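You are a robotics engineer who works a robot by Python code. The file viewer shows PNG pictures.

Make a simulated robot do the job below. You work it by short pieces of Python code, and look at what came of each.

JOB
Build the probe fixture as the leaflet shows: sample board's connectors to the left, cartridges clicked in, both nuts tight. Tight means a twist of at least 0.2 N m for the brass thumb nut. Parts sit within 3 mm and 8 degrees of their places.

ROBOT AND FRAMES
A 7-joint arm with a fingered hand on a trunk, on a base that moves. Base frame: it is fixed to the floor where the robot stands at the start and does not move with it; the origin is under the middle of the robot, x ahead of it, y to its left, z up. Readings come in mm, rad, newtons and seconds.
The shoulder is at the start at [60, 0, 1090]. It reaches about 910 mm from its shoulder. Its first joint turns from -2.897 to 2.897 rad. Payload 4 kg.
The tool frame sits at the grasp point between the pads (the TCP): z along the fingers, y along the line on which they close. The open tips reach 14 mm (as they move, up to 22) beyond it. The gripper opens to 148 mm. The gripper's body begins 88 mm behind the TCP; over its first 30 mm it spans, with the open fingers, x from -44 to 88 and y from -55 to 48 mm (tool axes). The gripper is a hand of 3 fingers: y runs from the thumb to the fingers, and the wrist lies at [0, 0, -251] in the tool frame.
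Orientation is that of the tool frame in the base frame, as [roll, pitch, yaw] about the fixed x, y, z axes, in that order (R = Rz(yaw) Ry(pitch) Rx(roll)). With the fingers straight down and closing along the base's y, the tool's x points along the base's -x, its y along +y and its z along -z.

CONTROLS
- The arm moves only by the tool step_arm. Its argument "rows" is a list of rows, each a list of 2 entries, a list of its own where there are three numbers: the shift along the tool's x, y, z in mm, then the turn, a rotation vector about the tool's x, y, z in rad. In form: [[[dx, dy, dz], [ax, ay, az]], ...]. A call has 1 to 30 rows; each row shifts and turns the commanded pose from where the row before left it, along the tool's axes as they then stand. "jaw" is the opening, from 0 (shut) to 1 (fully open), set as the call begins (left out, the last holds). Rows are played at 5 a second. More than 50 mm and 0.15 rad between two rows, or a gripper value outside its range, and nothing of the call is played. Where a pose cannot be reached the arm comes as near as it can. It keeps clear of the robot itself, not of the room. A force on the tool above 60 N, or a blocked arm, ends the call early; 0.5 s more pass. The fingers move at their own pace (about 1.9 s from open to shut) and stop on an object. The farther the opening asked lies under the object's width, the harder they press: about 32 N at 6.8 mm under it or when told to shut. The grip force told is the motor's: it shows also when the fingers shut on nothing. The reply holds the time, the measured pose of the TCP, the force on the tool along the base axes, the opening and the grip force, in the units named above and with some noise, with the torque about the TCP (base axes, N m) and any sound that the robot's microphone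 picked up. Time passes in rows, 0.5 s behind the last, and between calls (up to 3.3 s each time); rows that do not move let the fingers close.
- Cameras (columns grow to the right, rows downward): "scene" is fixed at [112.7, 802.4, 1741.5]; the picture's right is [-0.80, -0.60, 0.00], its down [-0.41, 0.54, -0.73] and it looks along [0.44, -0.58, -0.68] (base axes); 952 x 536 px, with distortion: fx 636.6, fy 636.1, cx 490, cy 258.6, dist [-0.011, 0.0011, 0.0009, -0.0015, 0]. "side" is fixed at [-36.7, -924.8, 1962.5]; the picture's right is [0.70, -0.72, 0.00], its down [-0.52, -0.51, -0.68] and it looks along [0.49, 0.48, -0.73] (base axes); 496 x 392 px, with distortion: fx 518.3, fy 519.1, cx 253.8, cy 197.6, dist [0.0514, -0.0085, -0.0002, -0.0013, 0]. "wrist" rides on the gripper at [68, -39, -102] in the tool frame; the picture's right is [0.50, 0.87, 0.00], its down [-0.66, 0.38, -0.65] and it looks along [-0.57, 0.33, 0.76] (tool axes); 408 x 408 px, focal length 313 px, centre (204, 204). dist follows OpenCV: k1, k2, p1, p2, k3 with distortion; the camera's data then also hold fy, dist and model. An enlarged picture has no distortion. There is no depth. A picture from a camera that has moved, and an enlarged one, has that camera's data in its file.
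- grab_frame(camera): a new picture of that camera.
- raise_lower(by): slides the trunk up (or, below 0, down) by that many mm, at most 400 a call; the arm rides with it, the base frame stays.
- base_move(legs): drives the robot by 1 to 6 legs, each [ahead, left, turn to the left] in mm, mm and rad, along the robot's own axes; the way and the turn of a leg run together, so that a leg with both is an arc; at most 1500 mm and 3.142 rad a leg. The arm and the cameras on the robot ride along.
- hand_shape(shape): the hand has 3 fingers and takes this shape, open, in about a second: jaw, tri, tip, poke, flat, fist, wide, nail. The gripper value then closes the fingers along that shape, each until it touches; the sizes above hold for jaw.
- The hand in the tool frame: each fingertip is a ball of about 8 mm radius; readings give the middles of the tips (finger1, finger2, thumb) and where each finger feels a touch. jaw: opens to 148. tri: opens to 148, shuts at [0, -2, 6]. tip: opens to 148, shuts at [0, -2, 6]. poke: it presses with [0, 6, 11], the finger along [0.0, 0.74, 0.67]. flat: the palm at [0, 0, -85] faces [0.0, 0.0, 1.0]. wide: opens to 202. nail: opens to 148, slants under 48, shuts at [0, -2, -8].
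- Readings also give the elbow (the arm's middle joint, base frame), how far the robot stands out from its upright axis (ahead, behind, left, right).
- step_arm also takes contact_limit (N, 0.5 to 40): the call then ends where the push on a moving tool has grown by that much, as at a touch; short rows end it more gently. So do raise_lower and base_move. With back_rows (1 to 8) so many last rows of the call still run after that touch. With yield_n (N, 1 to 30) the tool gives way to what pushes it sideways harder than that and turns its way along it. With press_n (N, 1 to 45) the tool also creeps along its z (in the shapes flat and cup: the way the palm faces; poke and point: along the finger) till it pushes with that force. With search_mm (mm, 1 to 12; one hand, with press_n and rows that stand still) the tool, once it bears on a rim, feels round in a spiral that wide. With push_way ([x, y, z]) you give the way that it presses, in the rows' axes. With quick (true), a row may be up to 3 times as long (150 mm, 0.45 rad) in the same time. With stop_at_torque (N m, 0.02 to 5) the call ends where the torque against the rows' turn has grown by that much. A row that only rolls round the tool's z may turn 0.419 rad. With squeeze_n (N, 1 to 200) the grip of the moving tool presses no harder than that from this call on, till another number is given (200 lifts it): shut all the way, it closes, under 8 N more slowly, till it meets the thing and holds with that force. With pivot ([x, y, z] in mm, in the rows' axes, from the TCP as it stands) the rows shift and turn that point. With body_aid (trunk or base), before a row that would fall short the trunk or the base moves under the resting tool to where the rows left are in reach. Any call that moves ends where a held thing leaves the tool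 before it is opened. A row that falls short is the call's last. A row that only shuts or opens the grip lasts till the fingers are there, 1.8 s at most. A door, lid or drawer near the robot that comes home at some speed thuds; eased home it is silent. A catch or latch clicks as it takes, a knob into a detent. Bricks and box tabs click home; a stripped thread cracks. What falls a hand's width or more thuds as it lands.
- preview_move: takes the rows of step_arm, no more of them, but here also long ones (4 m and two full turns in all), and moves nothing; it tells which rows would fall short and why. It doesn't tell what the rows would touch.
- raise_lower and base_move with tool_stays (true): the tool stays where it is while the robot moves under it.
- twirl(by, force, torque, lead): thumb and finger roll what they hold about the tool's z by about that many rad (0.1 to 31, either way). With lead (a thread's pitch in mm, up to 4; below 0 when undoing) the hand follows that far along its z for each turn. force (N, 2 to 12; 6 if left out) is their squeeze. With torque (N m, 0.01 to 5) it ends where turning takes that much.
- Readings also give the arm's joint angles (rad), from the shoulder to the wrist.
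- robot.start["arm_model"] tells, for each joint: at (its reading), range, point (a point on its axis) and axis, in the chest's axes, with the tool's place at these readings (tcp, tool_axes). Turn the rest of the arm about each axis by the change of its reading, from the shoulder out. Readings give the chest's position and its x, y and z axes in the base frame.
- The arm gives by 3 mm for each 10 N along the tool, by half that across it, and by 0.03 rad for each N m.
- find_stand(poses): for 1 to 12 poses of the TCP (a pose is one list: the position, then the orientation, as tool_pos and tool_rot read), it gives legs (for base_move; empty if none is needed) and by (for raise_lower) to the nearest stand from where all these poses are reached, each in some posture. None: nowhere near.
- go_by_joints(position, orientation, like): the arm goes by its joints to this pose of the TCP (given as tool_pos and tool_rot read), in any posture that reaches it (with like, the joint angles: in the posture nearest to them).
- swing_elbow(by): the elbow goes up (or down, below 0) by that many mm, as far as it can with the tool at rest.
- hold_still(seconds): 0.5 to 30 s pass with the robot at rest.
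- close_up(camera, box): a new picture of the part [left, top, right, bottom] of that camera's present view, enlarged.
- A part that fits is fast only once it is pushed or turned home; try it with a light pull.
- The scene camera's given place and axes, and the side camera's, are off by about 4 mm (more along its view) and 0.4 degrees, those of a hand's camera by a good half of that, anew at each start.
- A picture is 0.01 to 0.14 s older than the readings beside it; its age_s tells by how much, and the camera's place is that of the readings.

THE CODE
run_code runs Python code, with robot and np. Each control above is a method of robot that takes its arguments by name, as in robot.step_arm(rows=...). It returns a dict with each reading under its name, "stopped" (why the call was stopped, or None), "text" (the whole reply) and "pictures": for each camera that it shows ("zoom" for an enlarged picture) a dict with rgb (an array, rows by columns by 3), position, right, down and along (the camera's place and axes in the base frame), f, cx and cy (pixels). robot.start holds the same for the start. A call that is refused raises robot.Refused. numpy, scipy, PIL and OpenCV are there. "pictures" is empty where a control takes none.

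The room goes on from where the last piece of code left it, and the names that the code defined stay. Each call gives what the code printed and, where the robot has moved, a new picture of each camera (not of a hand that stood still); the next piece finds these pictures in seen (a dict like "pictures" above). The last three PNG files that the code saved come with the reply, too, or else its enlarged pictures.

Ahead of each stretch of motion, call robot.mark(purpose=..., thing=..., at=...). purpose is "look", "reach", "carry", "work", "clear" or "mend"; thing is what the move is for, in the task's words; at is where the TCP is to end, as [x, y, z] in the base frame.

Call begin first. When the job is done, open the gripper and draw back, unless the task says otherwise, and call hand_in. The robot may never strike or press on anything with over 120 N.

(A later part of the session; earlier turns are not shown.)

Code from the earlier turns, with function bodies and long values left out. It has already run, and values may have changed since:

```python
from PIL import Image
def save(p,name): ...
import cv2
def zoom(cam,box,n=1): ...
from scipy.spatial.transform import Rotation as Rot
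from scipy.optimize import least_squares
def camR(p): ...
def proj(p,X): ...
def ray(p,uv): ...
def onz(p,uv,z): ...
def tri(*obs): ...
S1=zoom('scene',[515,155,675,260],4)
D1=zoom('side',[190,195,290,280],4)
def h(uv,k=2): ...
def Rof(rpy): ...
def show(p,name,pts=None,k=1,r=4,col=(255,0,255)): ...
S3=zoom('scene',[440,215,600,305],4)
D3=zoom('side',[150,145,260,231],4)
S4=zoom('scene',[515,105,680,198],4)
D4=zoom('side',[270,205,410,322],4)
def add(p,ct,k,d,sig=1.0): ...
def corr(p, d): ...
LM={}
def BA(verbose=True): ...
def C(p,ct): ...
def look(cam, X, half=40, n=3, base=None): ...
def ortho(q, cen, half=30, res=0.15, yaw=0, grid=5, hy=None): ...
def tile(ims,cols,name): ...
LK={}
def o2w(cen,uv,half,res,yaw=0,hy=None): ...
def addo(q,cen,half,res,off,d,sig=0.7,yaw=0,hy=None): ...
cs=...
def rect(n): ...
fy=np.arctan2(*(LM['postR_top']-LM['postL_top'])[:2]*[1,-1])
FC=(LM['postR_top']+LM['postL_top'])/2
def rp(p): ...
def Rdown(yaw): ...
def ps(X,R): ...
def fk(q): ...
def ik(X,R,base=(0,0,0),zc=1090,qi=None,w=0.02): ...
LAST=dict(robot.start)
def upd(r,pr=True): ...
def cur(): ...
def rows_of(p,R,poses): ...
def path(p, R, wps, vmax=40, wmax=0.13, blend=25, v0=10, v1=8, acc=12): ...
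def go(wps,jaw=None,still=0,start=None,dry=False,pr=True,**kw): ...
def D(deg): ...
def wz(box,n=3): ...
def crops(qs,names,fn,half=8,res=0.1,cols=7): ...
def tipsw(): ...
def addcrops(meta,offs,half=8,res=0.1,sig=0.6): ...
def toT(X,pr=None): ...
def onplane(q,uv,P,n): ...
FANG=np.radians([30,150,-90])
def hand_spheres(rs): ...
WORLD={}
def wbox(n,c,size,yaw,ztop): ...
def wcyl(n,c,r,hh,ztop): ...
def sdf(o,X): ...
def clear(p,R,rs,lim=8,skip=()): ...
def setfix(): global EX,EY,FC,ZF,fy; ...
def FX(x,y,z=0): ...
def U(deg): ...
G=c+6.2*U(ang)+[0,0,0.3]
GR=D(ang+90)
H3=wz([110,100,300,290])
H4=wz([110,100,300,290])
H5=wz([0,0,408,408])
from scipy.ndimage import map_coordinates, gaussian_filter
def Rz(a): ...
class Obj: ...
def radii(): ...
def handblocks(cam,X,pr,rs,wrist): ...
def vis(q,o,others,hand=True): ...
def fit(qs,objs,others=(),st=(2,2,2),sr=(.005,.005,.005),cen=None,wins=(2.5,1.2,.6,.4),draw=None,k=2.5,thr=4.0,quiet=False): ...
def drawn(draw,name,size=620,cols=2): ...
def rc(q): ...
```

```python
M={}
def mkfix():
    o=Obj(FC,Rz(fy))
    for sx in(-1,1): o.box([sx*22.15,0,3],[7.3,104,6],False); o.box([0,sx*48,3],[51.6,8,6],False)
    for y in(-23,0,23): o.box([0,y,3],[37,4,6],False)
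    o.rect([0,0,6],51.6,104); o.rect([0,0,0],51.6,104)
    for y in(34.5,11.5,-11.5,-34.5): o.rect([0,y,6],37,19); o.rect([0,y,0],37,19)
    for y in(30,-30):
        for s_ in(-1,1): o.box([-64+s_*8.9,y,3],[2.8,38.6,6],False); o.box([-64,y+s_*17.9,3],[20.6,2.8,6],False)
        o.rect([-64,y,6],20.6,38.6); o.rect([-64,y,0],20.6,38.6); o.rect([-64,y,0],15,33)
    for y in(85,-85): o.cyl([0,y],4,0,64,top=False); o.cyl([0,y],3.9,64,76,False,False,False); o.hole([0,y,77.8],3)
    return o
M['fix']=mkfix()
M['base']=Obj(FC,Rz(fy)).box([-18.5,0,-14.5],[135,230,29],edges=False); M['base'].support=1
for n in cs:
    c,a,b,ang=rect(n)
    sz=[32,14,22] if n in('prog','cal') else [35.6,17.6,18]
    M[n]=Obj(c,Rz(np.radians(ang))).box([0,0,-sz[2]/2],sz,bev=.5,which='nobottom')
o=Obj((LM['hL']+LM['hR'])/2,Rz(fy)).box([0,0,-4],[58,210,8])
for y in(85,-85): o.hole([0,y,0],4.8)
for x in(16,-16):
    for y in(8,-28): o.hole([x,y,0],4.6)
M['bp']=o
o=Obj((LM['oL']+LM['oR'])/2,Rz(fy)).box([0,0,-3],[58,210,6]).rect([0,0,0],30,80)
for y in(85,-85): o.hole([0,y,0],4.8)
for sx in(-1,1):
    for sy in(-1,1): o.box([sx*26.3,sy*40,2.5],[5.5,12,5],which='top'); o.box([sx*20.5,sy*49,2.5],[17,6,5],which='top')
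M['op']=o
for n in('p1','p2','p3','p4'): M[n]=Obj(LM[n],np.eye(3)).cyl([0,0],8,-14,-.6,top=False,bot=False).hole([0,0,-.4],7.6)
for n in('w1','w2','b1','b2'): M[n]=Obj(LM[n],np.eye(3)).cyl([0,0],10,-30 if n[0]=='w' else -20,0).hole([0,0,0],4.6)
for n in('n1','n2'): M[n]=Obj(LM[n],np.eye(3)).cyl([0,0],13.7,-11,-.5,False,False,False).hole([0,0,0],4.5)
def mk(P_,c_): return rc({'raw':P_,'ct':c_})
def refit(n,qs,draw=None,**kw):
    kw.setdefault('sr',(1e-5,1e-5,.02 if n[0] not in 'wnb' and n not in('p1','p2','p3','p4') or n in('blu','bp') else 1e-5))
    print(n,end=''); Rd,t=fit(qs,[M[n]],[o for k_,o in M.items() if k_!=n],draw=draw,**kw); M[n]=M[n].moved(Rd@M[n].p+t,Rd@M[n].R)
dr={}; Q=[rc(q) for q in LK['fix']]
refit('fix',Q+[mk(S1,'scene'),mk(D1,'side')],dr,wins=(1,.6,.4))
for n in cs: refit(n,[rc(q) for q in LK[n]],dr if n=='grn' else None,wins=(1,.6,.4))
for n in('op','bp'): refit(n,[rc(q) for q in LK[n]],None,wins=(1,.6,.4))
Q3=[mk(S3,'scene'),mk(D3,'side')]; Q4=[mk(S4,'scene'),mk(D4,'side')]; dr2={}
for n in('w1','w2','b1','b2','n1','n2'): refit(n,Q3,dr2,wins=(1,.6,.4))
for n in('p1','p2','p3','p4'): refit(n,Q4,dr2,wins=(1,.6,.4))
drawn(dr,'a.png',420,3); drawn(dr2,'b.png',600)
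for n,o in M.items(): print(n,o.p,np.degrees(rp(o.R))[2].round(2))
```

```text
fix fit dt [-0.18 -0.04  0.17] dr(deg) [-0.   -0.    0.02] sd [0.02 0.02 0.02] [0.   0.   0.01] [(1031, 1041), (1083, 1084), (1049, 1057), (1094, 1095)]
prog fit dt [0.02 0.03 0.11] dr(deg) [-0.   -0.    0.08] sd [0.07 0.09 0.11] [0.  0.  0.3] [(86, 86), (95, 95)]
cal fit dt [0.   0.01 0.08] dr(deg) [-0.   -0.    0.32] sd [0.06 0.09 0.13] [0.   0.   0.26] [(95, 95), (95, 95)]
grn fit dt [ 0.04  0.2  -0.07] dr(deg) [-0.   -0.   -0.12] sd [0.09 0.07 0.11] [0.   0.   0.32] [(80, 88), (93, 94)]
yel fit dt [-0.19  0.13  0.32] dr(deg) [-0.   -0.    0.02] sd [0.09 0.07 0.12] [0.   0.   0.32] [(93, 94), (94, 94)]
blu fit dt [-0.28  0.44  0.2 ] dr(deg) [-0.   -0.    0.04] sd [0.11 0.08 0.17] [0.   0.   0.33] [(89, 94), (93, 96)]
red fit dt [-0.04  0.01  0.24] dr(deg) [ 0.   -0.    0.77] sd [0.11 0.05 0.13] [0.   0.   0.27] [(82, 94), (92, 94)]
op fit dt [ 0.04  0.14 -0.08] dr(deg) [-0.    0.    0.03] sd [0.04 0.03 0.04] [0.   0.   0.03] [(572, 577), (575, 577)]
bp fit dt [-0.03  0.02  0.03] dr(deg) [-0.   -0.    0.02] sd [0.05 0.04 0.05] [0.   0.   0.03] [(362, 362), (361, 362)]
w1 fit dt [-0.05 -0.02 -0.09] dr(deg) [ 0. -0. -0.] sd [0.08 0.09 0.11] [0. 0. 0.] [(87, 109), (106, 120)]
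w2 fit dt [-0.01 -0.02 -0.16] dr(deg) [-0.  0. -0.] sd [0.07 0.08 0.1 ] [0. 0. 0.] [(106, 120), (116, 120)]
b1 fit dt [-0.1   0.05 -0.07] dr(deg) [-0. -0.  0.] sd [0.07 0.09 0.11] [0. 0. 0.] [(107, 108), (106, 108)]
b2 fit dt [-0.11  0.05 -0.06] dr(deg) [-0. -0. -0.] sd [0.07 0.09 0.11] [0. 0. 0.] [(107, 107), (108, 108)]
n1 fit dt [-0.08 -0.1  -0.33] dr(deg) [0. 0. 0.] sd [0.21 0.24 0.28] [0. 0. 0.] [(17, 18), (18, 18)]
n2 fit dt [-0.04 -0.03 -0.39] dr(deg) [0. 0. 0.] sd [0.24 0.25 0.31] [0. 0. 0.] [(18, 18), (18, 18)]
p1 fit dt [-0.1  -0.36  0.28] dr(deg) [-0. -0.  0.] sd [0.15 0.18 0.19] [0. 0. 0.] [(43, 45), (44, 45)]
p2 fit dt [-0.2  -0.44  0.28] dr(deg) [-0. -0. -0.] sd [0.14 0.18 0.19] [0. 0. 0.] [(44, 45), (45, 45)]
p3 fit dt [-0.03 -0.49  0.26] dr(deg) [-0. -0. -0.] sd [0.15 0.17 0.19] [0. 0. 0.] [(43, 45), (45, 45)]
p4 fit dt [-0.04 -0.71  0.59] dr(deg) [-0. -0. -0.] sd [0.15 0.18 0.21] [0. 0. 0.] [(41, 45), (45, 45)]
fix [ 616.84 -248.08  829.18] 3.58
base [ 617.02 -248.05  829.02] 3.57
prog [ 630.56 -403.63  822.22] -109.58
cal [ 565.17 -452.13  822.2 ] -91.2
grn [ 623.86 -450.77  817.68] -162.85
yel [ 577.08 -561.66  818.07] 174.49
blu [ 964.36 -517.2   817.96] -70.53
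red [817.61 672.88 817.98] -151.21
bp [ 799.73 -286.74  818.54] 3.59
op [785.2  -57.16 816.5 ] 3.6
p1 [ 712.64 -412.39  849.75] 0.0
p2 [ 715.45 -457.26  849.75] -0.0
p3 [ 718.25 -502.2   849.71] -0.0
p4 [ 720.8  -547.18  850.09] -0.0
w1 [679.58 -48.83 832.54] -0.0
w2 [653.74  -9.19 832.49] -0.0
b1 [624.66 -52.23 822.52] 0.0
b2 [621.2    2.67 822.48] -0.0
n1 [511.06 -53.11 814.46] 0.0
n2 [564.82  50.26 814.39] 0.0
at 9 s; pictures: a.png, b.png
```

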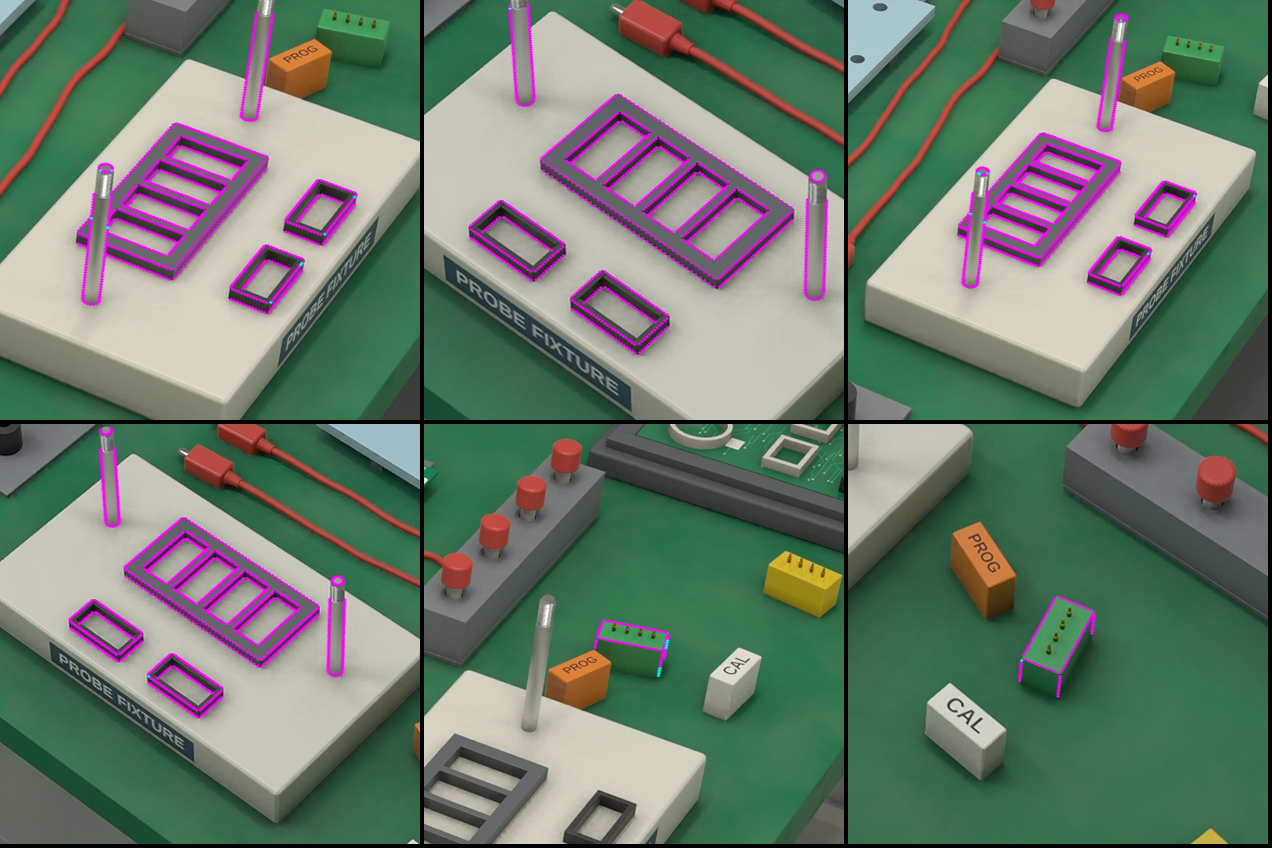

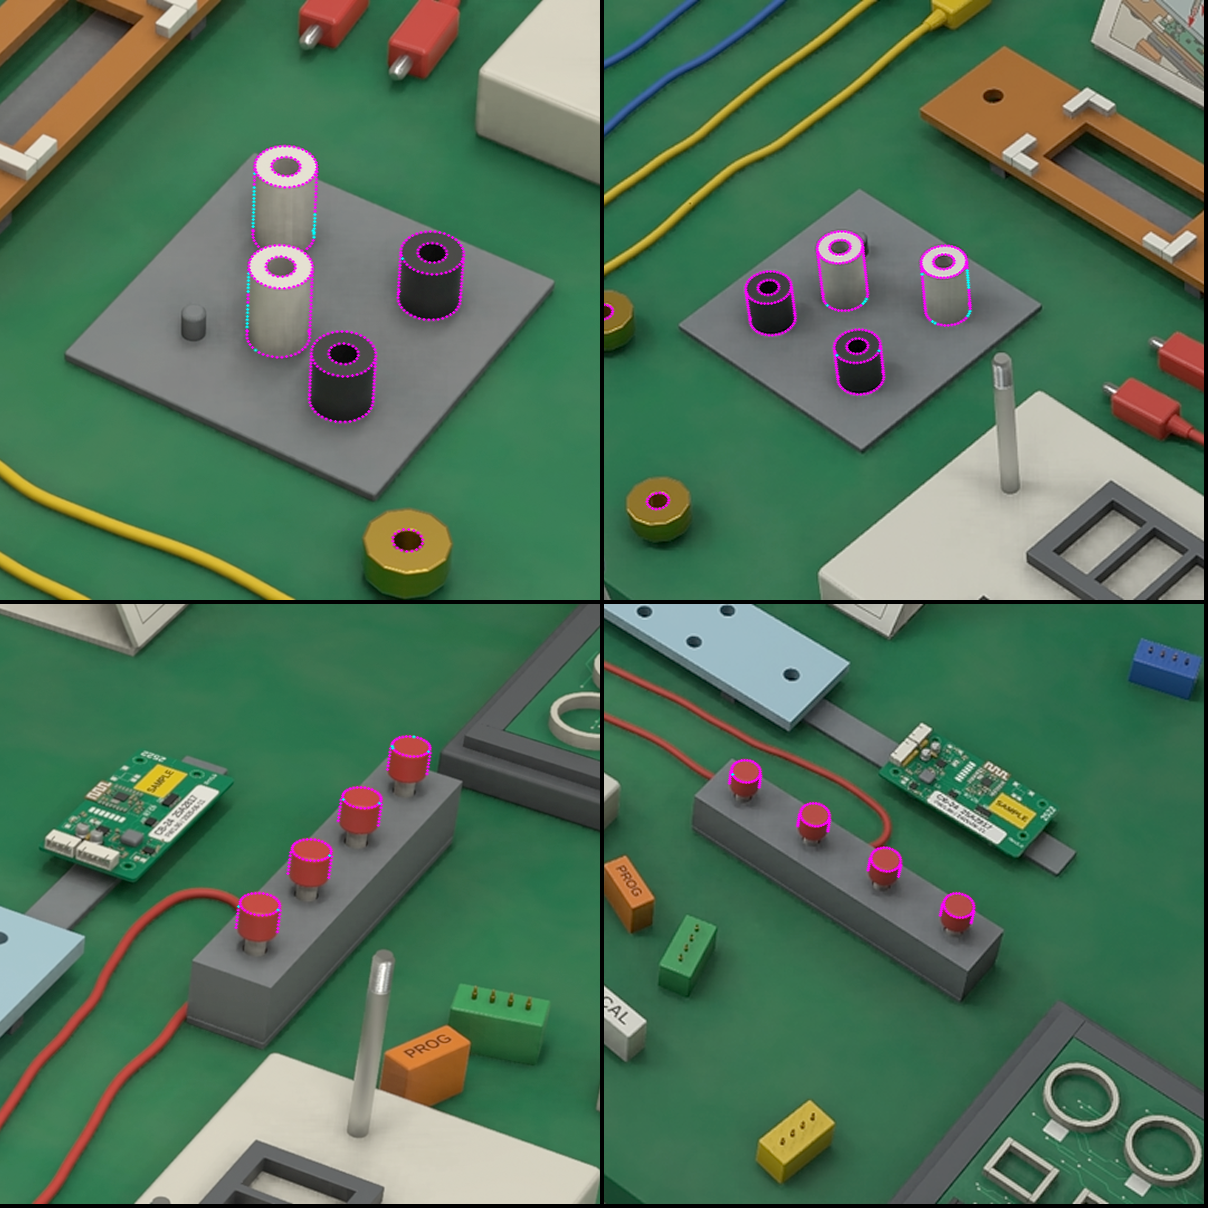

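```python
FC=M['fix'].p.copy(); fy=rp(M['fix'].R)[2]; ZF=FC[2]; EX=M['fix'].R[:,0].copy(); EY=M['fix'].R[:,1].copy()
M['holder']=Obj((M['p1'].p+M['p4'].p)/2,Rz(fy)).box([0,0,-36],[30,170,28],edges=False)
def tag(q): q['pr']=cur(); q['rs']=radii(); return q
def wshots(boxes=([0,0,204,204],[204,0,408,204],[0,204,204,408],[204,204,408,408],[130,110,290,270]),n=2): return [tag(wz(b,n)) for b in boxes]
HELD={}
ERR=[np.eye(3),np.zeros(3)]   # reading frame -> true frame
def true(): p,R=cur(); return ERR[0]@p+ERR[1],ERR[0]@R
def heldobjs():
    p,R=cur(); return {n:M[n].moved(p+R@t,R@Rr) for n,(t,Rr) in HELD.items()}
def locate(qs,names=None,draw=None,wins=(2.5,1.5,.8,.5,.4)):
    names=names or [n for n in M if n not in HELD]
    others=[o for n,o in M.items() if n not in HELD]+list(heldobjs().values())
    Rd,t=fit(qs,[M[n] for n in names],others,st=(1.5,1.5,1.5),sr=(.004,.004,.004),cen=cur()[0],draw=draw,wins=wins)
    ERR[0]=Rd.T; ERR[1]=-Rd.T@t
    p,R=true(); print(' true',p,'tilt(deg)',np.degrees(np.arcsin(R[:2,2])),'yaw',np.degrees(np.arctan2(-R[0,1],R[1,1])).round(2)); return p,R
Q=wshots(); dr={}; locate(Q,draw=dr); drawn(dr,'a.png',410,3)
p,R=true(); print('module in tool',toT(M['prog'].p,(p,R)),np.degrees(rp(R.T@M['prog'].R)))
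```

```text
fit dt [-0.36  1.02  1.51] dr(deg) [-0.05  0.05  0.05] sd [0.05 0.03 0.08] [0.06 0.04 0.03] [(98, 115), (15, 15), (42, 52), (136, 136), (74, 74)]
 true [ 629.36 -409.62  818.29] tilt(deg) [ 0.14 -0.03] yaw -19.97
module in tool [ 0.91  6.04 -3.93] [179.86   0.02 -90.39]
at 9 s; pictures: a.png
```

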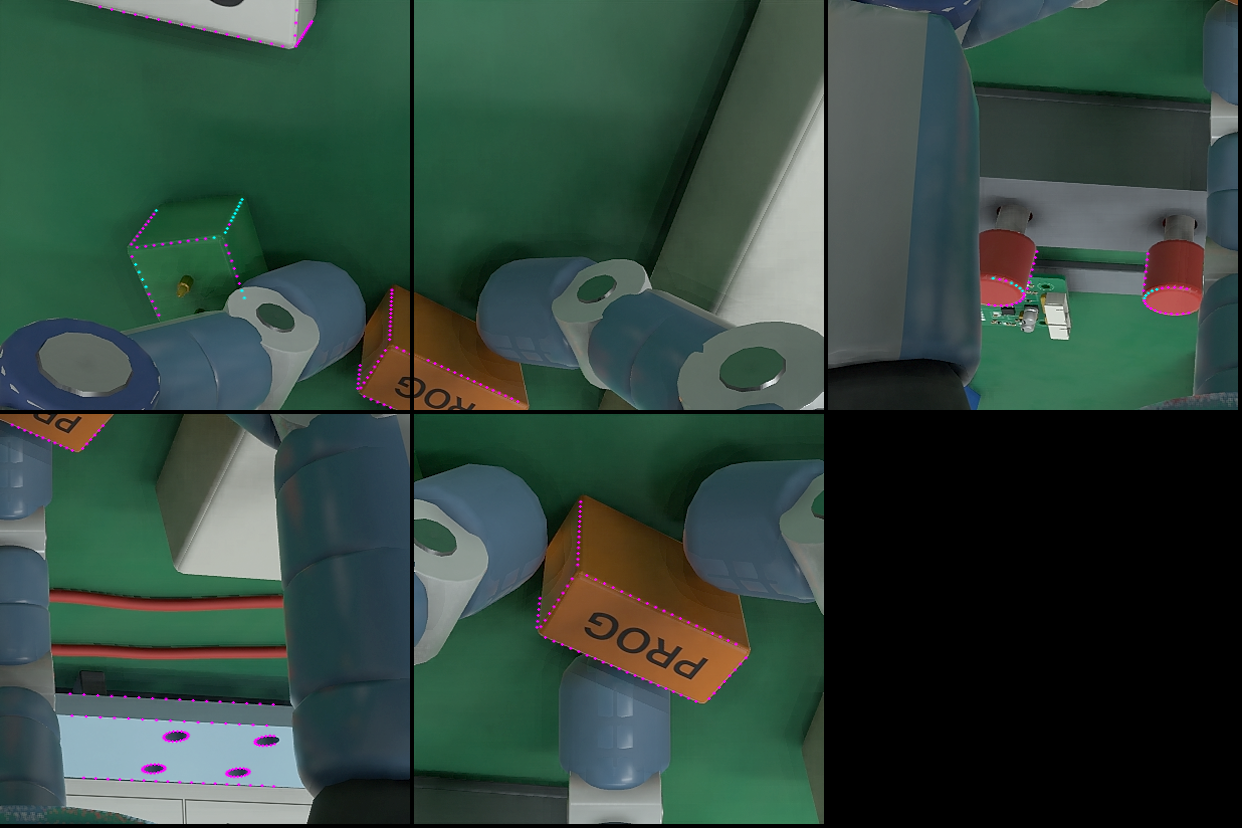

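```python
def goT(wps,**kw): return go(wps,start=true(),**kw)
G=M['prog'].p+6.4*U(-109.58)+[0,0,0.2]; GR=D(-19.58)
goT([(G,GR)],vmax=3,v0=3,v1=2,still=1)
ZR=[[0,0,0],[0,0,0]]
r=upd(robot.step_arm(rows=[ZR]*4,jaw=0,squeeze_n=6))
Q=wshots(); dr={}; locate(Q,[n for n in M if n!='prog'],draw=dr)
def grab(n,qs,draw=None,st=(1.5,1.5,.3),sr=(.01,.01,.05),wins=(2.5,1.5,.8,.5,.4)):
    # object pose (true frame guess) -> pose in tool
    p,R=cur()
    if n in HELD: o=heldobjs()[n]
    else: o=M[n].moved(ERR[0].T@(M[n].p-ERR[1]),ERR[0].T@M[n].R)
    others=[b.moved(ERR[0].T@(b.p-ERR[1]),ERR[0].T@b.R) for k,b in M.items() if k!=n and k not in HELD]
    Rd,t=fit(qs,[o],others,st=st,sr=sr,draw=draw,wins=wins); op=Rd@o.p+t; oR=Rd@o.R
    HELD[n]=(R.T@(op-p),R.T@oR); print(' held',n,HELD[n][0],np.degrees(rp(HELD[n][1])),'world',ERR[0]@op+ERR[1],np.degrees(rp(ERR[0]@oR)))
grab('prog',Q[-1:],dr); drawn(dr,'a.png',410,3)
```

```text
t 10.3 stop None pos [626.2, -408.2, 824.9] rot [-3.139, 0.002, 2.801] F [0.0, -0.3, 0.8] T [0.0, 0.05, -0.02] w 27.4 g 0.0
    {'fingertips': [[18.5, 12.2, 5.6], [-18.9, 11.5, 5.9], [0.2, -21.6, 5.7]], 'joint angles': [-2.258, -0.777, -2.215, 2.244, -1.087, 0.686, -0.38], "joints allow a turn about the tool's z of": [3.665, -2.793]}
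t 11.6 stop None pos [626.4, -408.2, 824.8] rot [-3.139, 0.002, 2.801] F [-0.3, -0.2, 0.2] T [0.01, 0.02, -0.03] w 14.7 g 5.7
    {'mean force': [-0.34, 0.06, 0.12], 'fingertips': [[13.2, 7.2, 6.0], [-13.3, 6.2, 6.1], [-0.5, -14.8, 5.1]], 'touch': [[7.1, 7.2, 5.8], [-6.7, 6.7, 5.5], [-0.1, -8.0, 5.1]], 'joint angles': [-2.26, -0.777, -2.215, 2.244, -1.087, 0.686, -0.38], "joints allow a turn about the tool's z of": [3.665, -2.793]}
 fit dt [-1.37  0.18 -0.25] dr(deg) [-0.08  0.22 -0.04] sd [0.06 0.05 0.19] [0.07 0.09 0.03] [(78, 90), (44, 53), (127, 127)]
 true [ 627.77 -408.38  825.06] tilt(deg) [ 0.28 -0.09] yaw -19.48
 fit dt [-0.28  0.72  0.01] dr(deg) [-0.05 -0.04  1.37] sd [0.25 0.27 0.29] [0.56 0.53 0.66] [(12, 16)]
 held prog [-0.52  6.    2.83] [179.76   0.03 -91.27] world [ 630.28 -402.9   822.23] [   0.06   -0.04 -108.21]
at 12 s; pictures: scene, wrist, side, a.png
```

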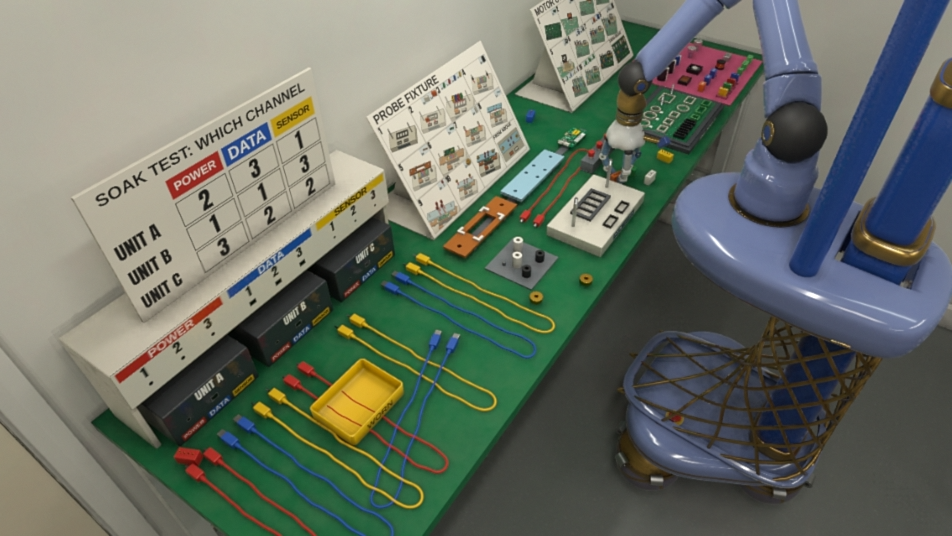

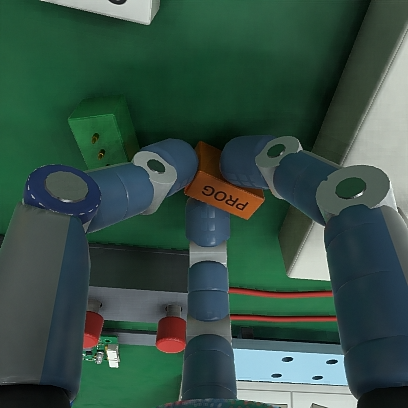

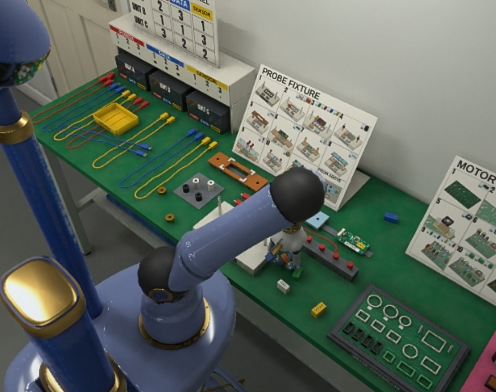

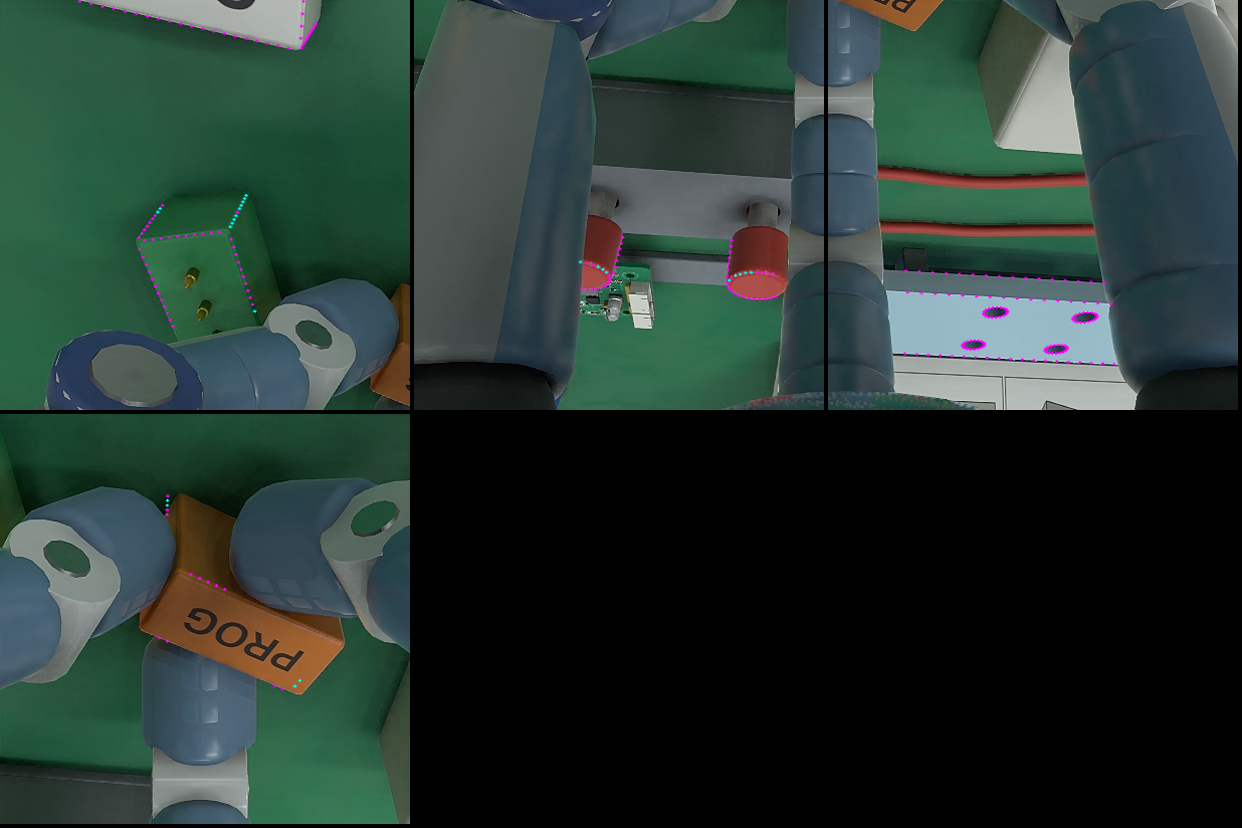

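```python
def handblocks(cam,X,pr,rs,wrist):
    s=hand_spheres(rs)
    if wrist: s=s[s[:,4]<3]
    Cc=pr[0]+s[:,:3]@pr[1].T; d=X-cam; L=np.linalg.norm(d,axis=1); u=d/L[:,None]
    t=u@(Cc-cam).T; dist=np.linalg.norm(cam+t[:,:,None]*u[:,None,:]-Cc[None],axis=2)
    return ((dist<s[:,3]+1.6)&(t<L[:,None]-1)&(t>0)).any(1)
HELD['prog']=(np.array([0,8,2.83]),HELD['prog'][1]); dr={}
grab('prog',Q[-1:],dr,wins=(1.5,.8,.5,.4)); drawn(dr,'a.png',700)
```

```text
fit dt [ 0.3  -0.41  0.04] dr(deg) [ 0.01 -0.08  0.28] sd [0.23 0.12 0.29] [0.42 0.49 0.5 ] [(40, 40)]
 held prog [-0.42  7.72  2.79] [179.83  -0.   -91.55] world [ 630.75 -401.25  822.27] [   0.13   -0.   -107.93]
at 12 s; pictures: a.png
```

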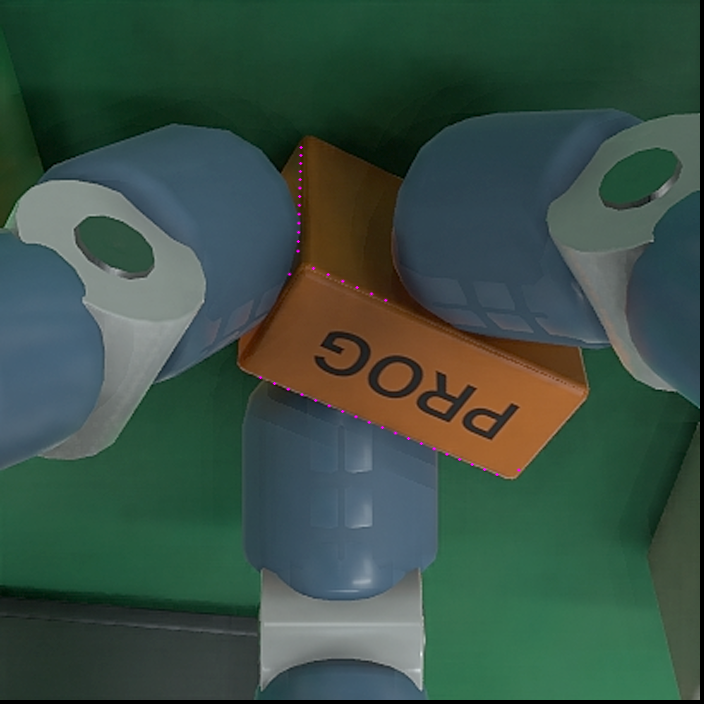

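```python
def cap(q,uv,k,off=9.5):
    p,R=q['pr']; a=FANG[k]; u=R@np.array([np.cos(a),np.sin(a),0]); n=np.cross(u,R[:,2]); n*=np.sign(n@(q['position']-p))
    X=onplane(q,uv,p+off*n,n); return np.array([(X-p)@u,(X-p)@R[:,2]])
q=Q[-1]; s_=700/408
for off in (8,9.5):
    print(off,'f1 distal',cap(q,(637/s_,180/s_),0,off),'th distal',cap(q,(114/s_,246/s_),2,off))
    qq=C(seen['wrist'],'wrist'); qq['pr']=cur()
    print('  knuckles',cap(qq,(350,188),0,off),cap(qq,(65,185),2,off))
s=hand_spheres(radii()); p,R=cur(); show(q,'a.png',np.vstack([p+s[:81,:3]@R.T,[heldobjs()['prog'].p+heldobjs()['prog'].R@[a*16,b*7,c] for a in(-1,1) for b in(-1,1) for c in(0,-22)]]),2)
```

```text
8 f1 distal [31.1  -5.07] th distal [ 25.53 -10.  ]
  knuckles [ 45.87 -35.43] [ 47.75 -35.09]
9.5 f1 distal [31.28 -7.37] th distal [ 25.91 -12.23]
  knuckles [ 45.68 -36.99] [ 47.58 -36.7 ]
at 12 s; pictures: a.png
```

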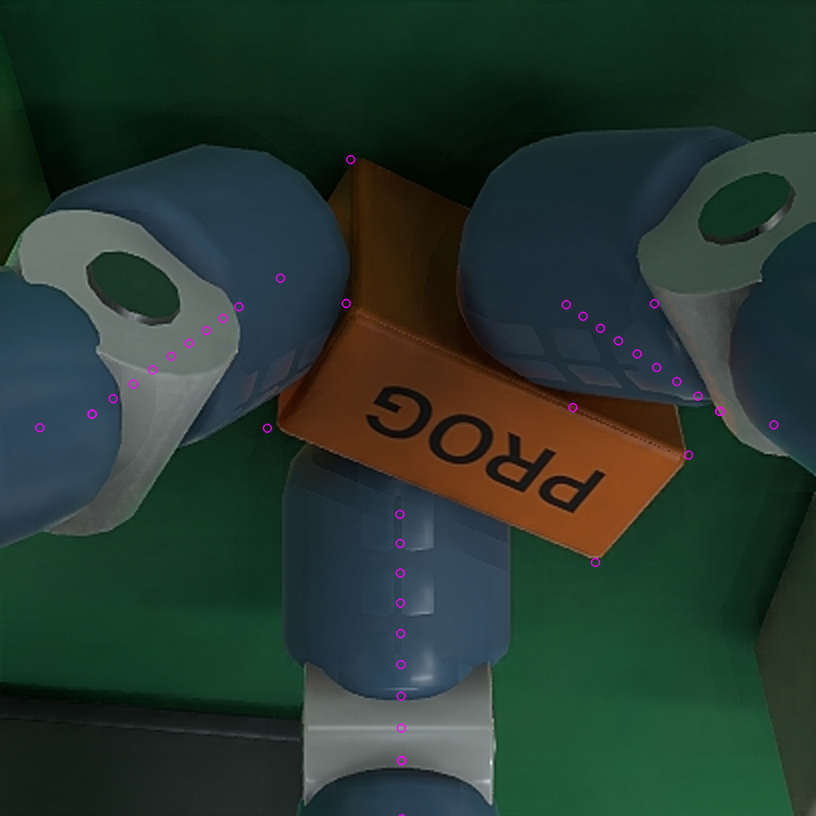

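```python
pr4=(np.array([629.0,-408.6,819.8]),Rof([-3.141,0.002,2.794])); H4['pr']=pr4; H5['pr']=pr4
print(cap(H4,(985/2.5,237/2.5),0),cap(H4,(146/2.5,312/2.5),2),cap(H5,(930/2.5,458/2.5),0,10.5),cap(H5,(105/2.5,452/2.5),2,10.5))
def hand_spheres(rs):
    rs=np.broadcast_to(rs,3); out=[]
    for k,(a,r) in enumerate(zip(FANG,rs)):
        I=lambda v: np.interp(r,[8,15,22,82],v)
        if k<2: J=np.array([[39,-87],[I([41,46,50,68]),I([-38,-38,-38.5,-45])],[I([25,31,36.5,80]),I([-6.5,-7.4,-8.5,-14])],[r,5.7]])
        else: J=np.array([[39,-87],[I([44,48,52,68]),I([-38,-38,-39.5,-45])],[I([20,26,31,80]),I([-11.5,-12.2,-13,-14])],[r,5.5]])
        for s in range(3):
            for t in np.linspace(0,1,9):
                q=J[s]*(1-t)+J[s+1]*t; out.append((q[0]*np.cos(a),q[0]*np.sin(a),q[1],9.5 if s<2 else 9.5-1.5*t,k))
    for z,r in [(-112,44),(-140,42),(-170,40),(-200,42),(-230,45),(-251,48)]: out.append((0,0,z,r if z<-120 else 27,3))
    for a in FANG: out.append((33*np.cos(a),33*np.sin(a),-104,20,3))
    for a in FANG+np.pi/3: out.append((24*np.cos(a),24*np.sin(a),-104,19,3))
    out.append((74,-42.5,-110,17,4)); out.append((52,-30,-112,8,4))
    return np.array(out)
HELD['prog']=(np.array([-.2,8.2,2.8]),HELD['prog'][1]); dr={}
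grab('prog',Q[-1:],dr,wins=(1.0,.6,.4,.4),st=(1,1,.4)); drawn(dr,'a.png',700)
```

```text
[ 38.38 -11.37] [ 31.64 -14.18] [ 51.18 -42.33] [ 51.65 -41.3 ]
 fit dt [ 0.06 -0.18  0.13] dr(deg) [ 0.07 -0.02  0.16] sd [0.25 0.1  0.31] [0.38 0.44 0.36] [(50, 50)]
 held prog [-0.32  8.05  2.67] [179.84  -0.08 -91.71] world [ 630.77 -400.9   822.39] [   0.13    0.07 -107.76]
at 12 s; pictures: a.png
```

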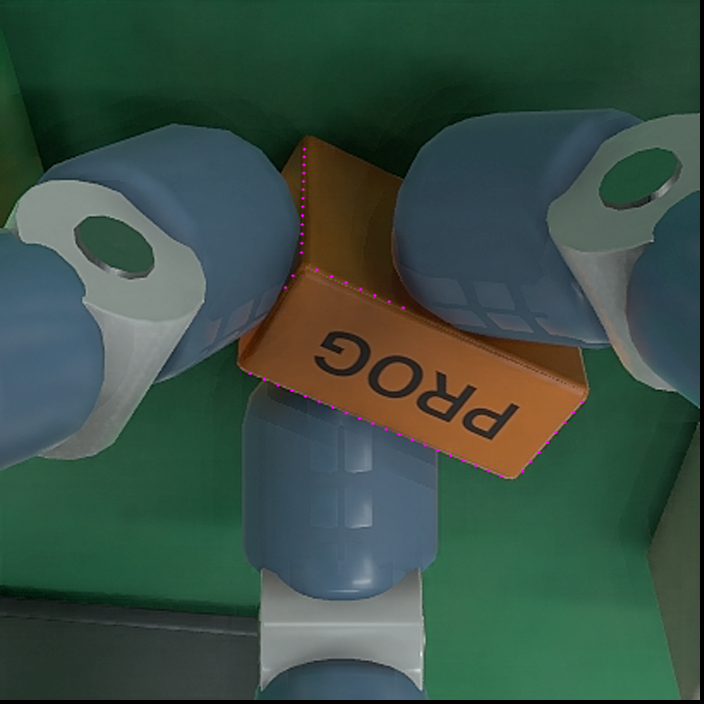

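```python
def tool_for(n,P,Ro):
    t,Rr=HELD[n]; R=Ro@Rr.T; return np.array(P)-R@t,R
def sweep(wps,rs,skip=(),start=None,**pk):
    p,R=start or true(); o={}
    for q,Rq in path(p,R,wps,vmax=6,v0=6,v1=6,wmax=.13*6/40,**pk):
        for n,v in clear(q,Rq,rs,12,skip).items():
            if n not in o or v[0]<o[n][0]: o[n]=v
    return o
Z=lambda z: np.array([0,0,float(z)])
RM=Rz(fy-np.pi/2)
p,R=true(); pt,Rt=tool_for('prog',FX(-64,30,22+10),RM)
wps=[(p+Z(50),R),(np.array([555,-375,885.]),D(-10)),(pt+Z(22),Rt),(pt,Rt)]
del WORLD['prog']; print(pt,sweep(wps,15))
robot.mark(purpose='carry',thing='orange PROG module',at=[float(v) for v in pt-Z(10)])
goT(wps,squeeze_n=14,v0=6,v1=3,acc=9,still=1)
def see(n=None,names=None,fn='a.png',st=(.5,.5,.3),sr=(.01,.01,.02),box=[130,110,290,270],wins=(2.5,1.5,.8,.5,.4)):
    global Q
    Q=wshots(([0,0,204,204],[204,0,408,204],[0,204,204,408],[204,204,408,408],box)); dr={}
    dr[id(Q[-1])]=[Q[-1],[]]
    locate(Q,names,draw=dr,wins=wins)
    if n: grab(n,Q[-1:],dr,st=st,sr=sr,wins=(1,.6,.4,.4))
    big={0:dr.pop(id(Q[-1]))}; drawn(big,'_1.png',620); drawn(dr or big,'_2.png',308)
    a=np.array(Image.open('_1.png')); b=np.array(Image.open('_2.png')); import os; os.remove('_1.png'); os.remove('_2.png'); tile([a,b],2,fn)
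def off(n,P,Ro):
    p,R=true(); t,Rr=HELD[n]; o=p+R@t; print(' part minus target (fixture axes)',(o-P)@Rz(fy),'rot',np.degrees(Rot.from_matrix(Rz(fy).T@R@Rr@Ro.T@Rz(fy)).as_rotvec()))
see('prog',['fix']); off('prog',FX(-64,30,22),RM)
```

```text
[ 551.02 -230.2   863.87] {'grn': (11.8, 'th')}
t 14.5 stop None pos [552.0, -231.3, 863.6] rot [-3.141, 0.001, -3.108] F [0.3, -0.8, 0.3] T [-0.05, 0.0, 0.01] w 15.2 g 14.2
    {'fingertips': [[11.4, 5.4, 4.7], [-12.6, 6.0, 5.2], [0.2, -12.7, 5.2]], 'touch': [[6.7, 7.3, 4.9], [-7.0, 6.2, 4.9], [0.6, -6.9, 5.8]], 'joint angles': [-2.658, -0.656, -2.025, 2.389, -1.011, 0.705, -0.188], "joints allow a turn about the tool's z of": [3.316, -2.967]}
 fit dt [-0.71 -0.33  1.46] dr(deg) [-0.    0.02 -0.05] sd [0.05 0.05 0.11] [0.06 0.06 0.03] [(186, 189), (15, 24), (164, 164), (105, 106), (202, 214)]
 true [ 552.71 -230.97  862.14] tilt(deg) [ 0.08 -0.03] yaw 1.97
 fit dt [0.47 0.12 0.23] dr(deg) [ 0.03 -0.44 -0.28] sd [0.21 0.27 0.27] [0.54 0.54 0.54] [(27, 42)]
 held prog [-0.79  8.16  2.44] [-179.72   -0.09  -91.43] world [ 553.22 -222.79  859.7 ] [  0.36   0.05 -86.6 ]
 part minus target (fixture axes) [ 2.09 -0.78  8.51] rot [ 0.05 -0.36 -0.18]
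at 15 s; pictures: scene, wrist, side, a.png
```

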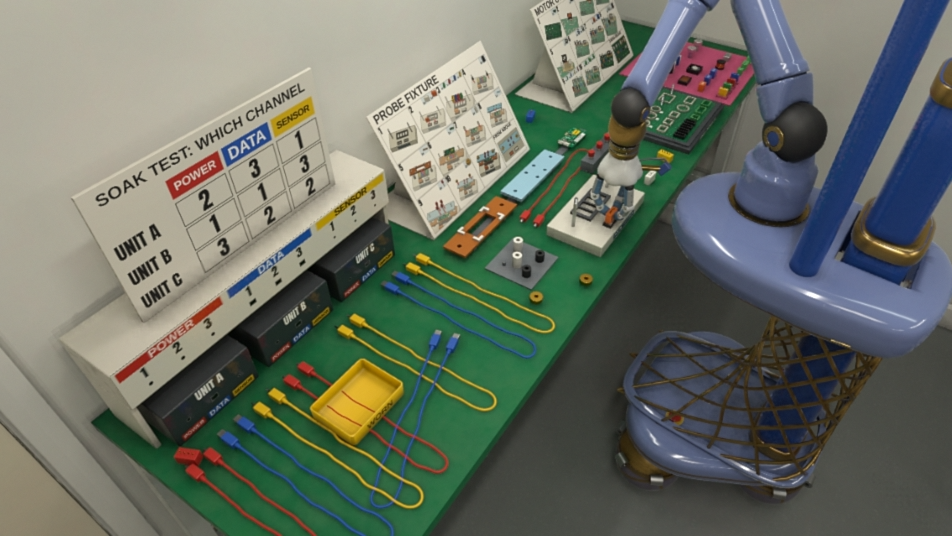

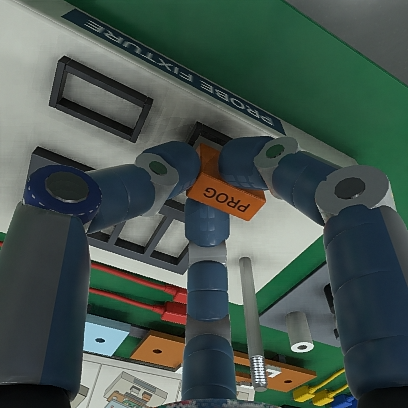

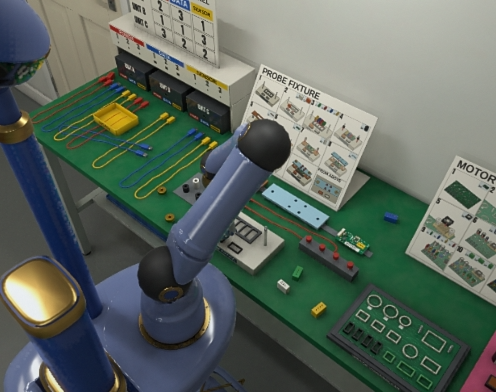

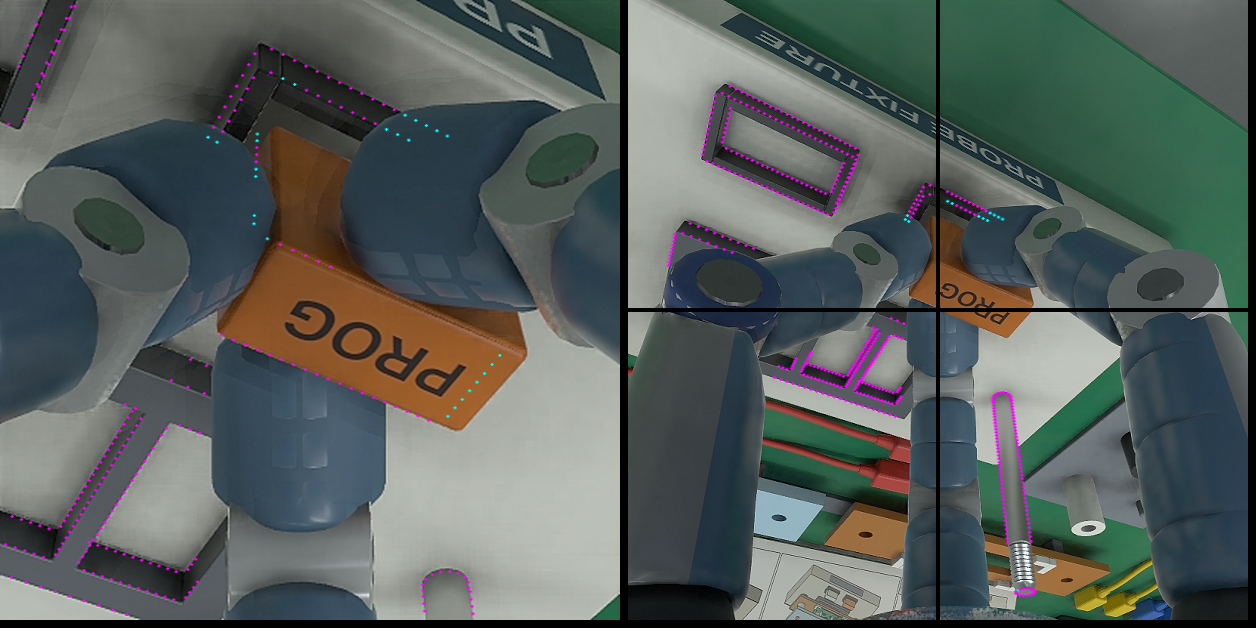

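```python
def fixed(cam,X,half=35,n=2):
    # fixed-camera zoom, re-expressed in the reading frame so that it can be fitted with wrist pictures
    q=look(cam,X,half,n); q['position']=ERR[0].T@(q['position']-ERR[1])
    for k in('right','down','along'): q[k]=ERR[0].T@q[k]
    return tag(q)
HELD['prog']=(np.array([-.2,9.3,2.0]),HELD['prog'][1]); dr={}
qs=fixed('scene',true()[0]-Z(10))
grab('prog',[Q[-1],qs],dr,wins=(1.5,1,.6,.4),st=(1,1,1),sr=(.02,.02,.02)); drawn(dr,'a.png',620); off('prog',FX(-64,30,22),RM)
```

```text
fit dt [-1.19  0.08  1.86] dr(deg) [-0.76 -0.39  0.08] sd [0.08 0.09 0.11] [0.4  0.44 0.28] [(45, 46), (68, 69)]
 held prog [0.99 9.42 0.14] [-179.38    0.69  -91.51] world [ 551.4  -221.59  862.  ] [  0.7   -0.73 -86.52]
 part minus target (fixture axes) [ 0.35  0.53 10.81] rot [-0.73 -0.7  -0.1 ]
at 15 s; pictures: a.png
```

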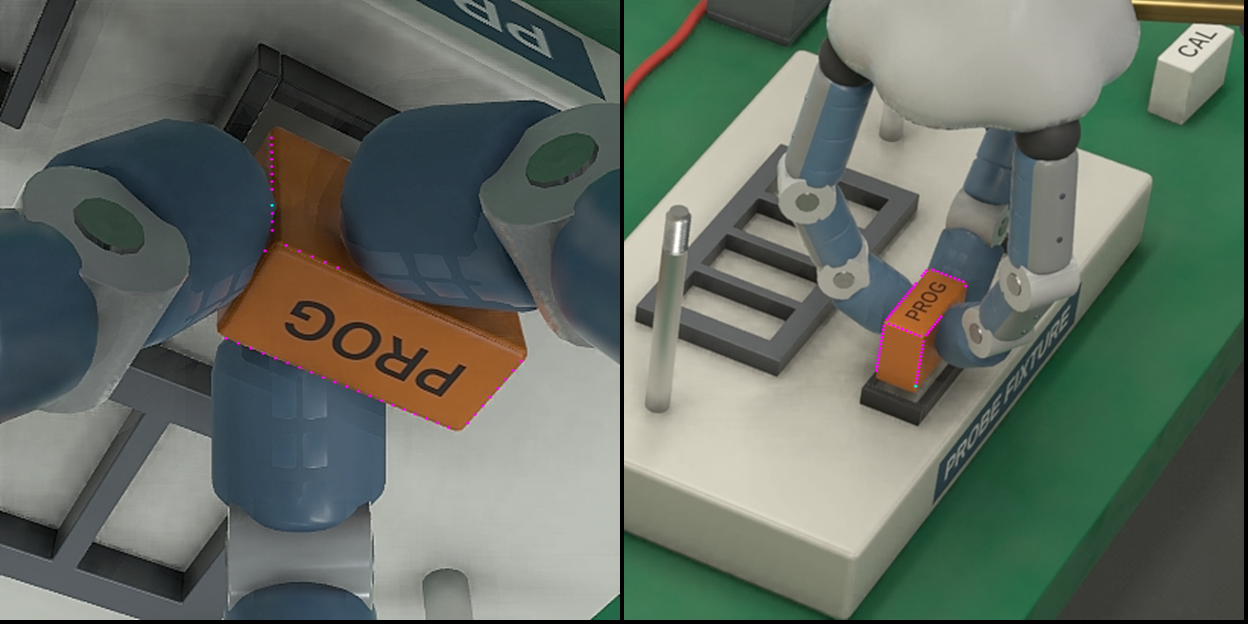

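```python
def shift(d,steps,**kw):
    p,R=cur(); d=np.array(d,float); rows=[[[float(v) for v in R.T@d/steps],[0,0,0]]]*steps+[ZR]*kw.pop('still',0)
    return upd(robot.step_arm(rows=rows,**kw))
p,R=true(); d=-0.6*EX-0.25*EY
goT([(p+d-Z(3),R),(p+d-Z(12.5),R)],vmax=2.5,v0=2.5,v1=2,blend=1,contact_limit=5)
def stereo(n,P,Ro,names=['fix'],cams=('scene',),fn='a.png',box=[130,110,290,270],st=(1,1,1),sr=(.02,.02,.02),half=35,wins=(2,1.2,.6,.4)):
    global Q
    Q=wshots(([0,0,204,204],[204,0,408,204],[0,204,204,408],[204,204,408,408],box)); dr={}; dr[id(Q[-1])]=[Q[-1],[]]
    d0={}; locate(Q,names,draw=d0)
    if id(Q[-1]) in d0: dr[id(Q[-1])]=d0[id(Q[-1])]
    p,R=true(); qs=[fixed(c,p+R@HELD[n][0]-Z(6),half) for c in cams]
    grab(n,[Q[-1]]+qs,dr,wins=wins,st=st,sr=sr); drawn(dr,fn,620 if len(qs)<2 else 420,3); off(n,P,Ro)
stereo('prog',FX(-64,30,22),RM)
```

```text
t 16.0 stop stopped in row 5: the force on the tool changed by as much as was asked; the commanded pose now lies on the row's line, as far along as the tool got pos [551.0, -230.7, 856.4] rot [-3.141, 0.001, -3.108] F [1.2, -1.3, -0.7] T [0.0, -0.05, 0.01] w 15.2 g 14.1
    {'fingertips': [[12.0, 6.0, 3.9], [-12.6, 6.0, 5.2], [0.2, -11.8, 5.0]], 'touch': [[7.1, 6.3, 3.2], [-7.4, 5.8, 5.1], [-0.1, -6.7, 4.3]], 'joint angles': [-2.667, -0.672, -2.04, 2.396, -1.044, 0.698, -0.164], "joints allow a turn about the tool's z of": [3.316, -2.967], 'stopped in row 5': "the force on the tool changed by as much as was asked; the commanded pose now lies on the row's line, as far along as the tool got"}
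 fit dt [0.22 0.1  0.14] dr(deg) [-0.1   0.23 -0.04] sd [0.05 0.04 0.12] [0.06 0.07 0.03] [(175, 180), (12, 16), (189, 189), (104, 104), (178, 186)]
 true [ 550.78 -230.8   856.26] tilt(deg) [0.29 0.07] yaw 1.96
 fit dt [ 1.29 -1.23  0.8 ] dr(deg) [ 0.77 -0.44 -0.93] sd [0.07 0.08 0.09] [0.35 0.4  0.27] [(49, 50), (73, 75)]
 held prog [-0.26  8.15 -0.66] [-178.9    -0.06  -90.57] world [ 550.76 -222.65  856.93] [  1.39   0.11 -87.46]
 part minus target (fixture axes) [-0.36 -0.48  5.74] rot [ 0.1  -1.39 -1.05]
at 16 s; pictures: scene, wrist, side, a.png
```

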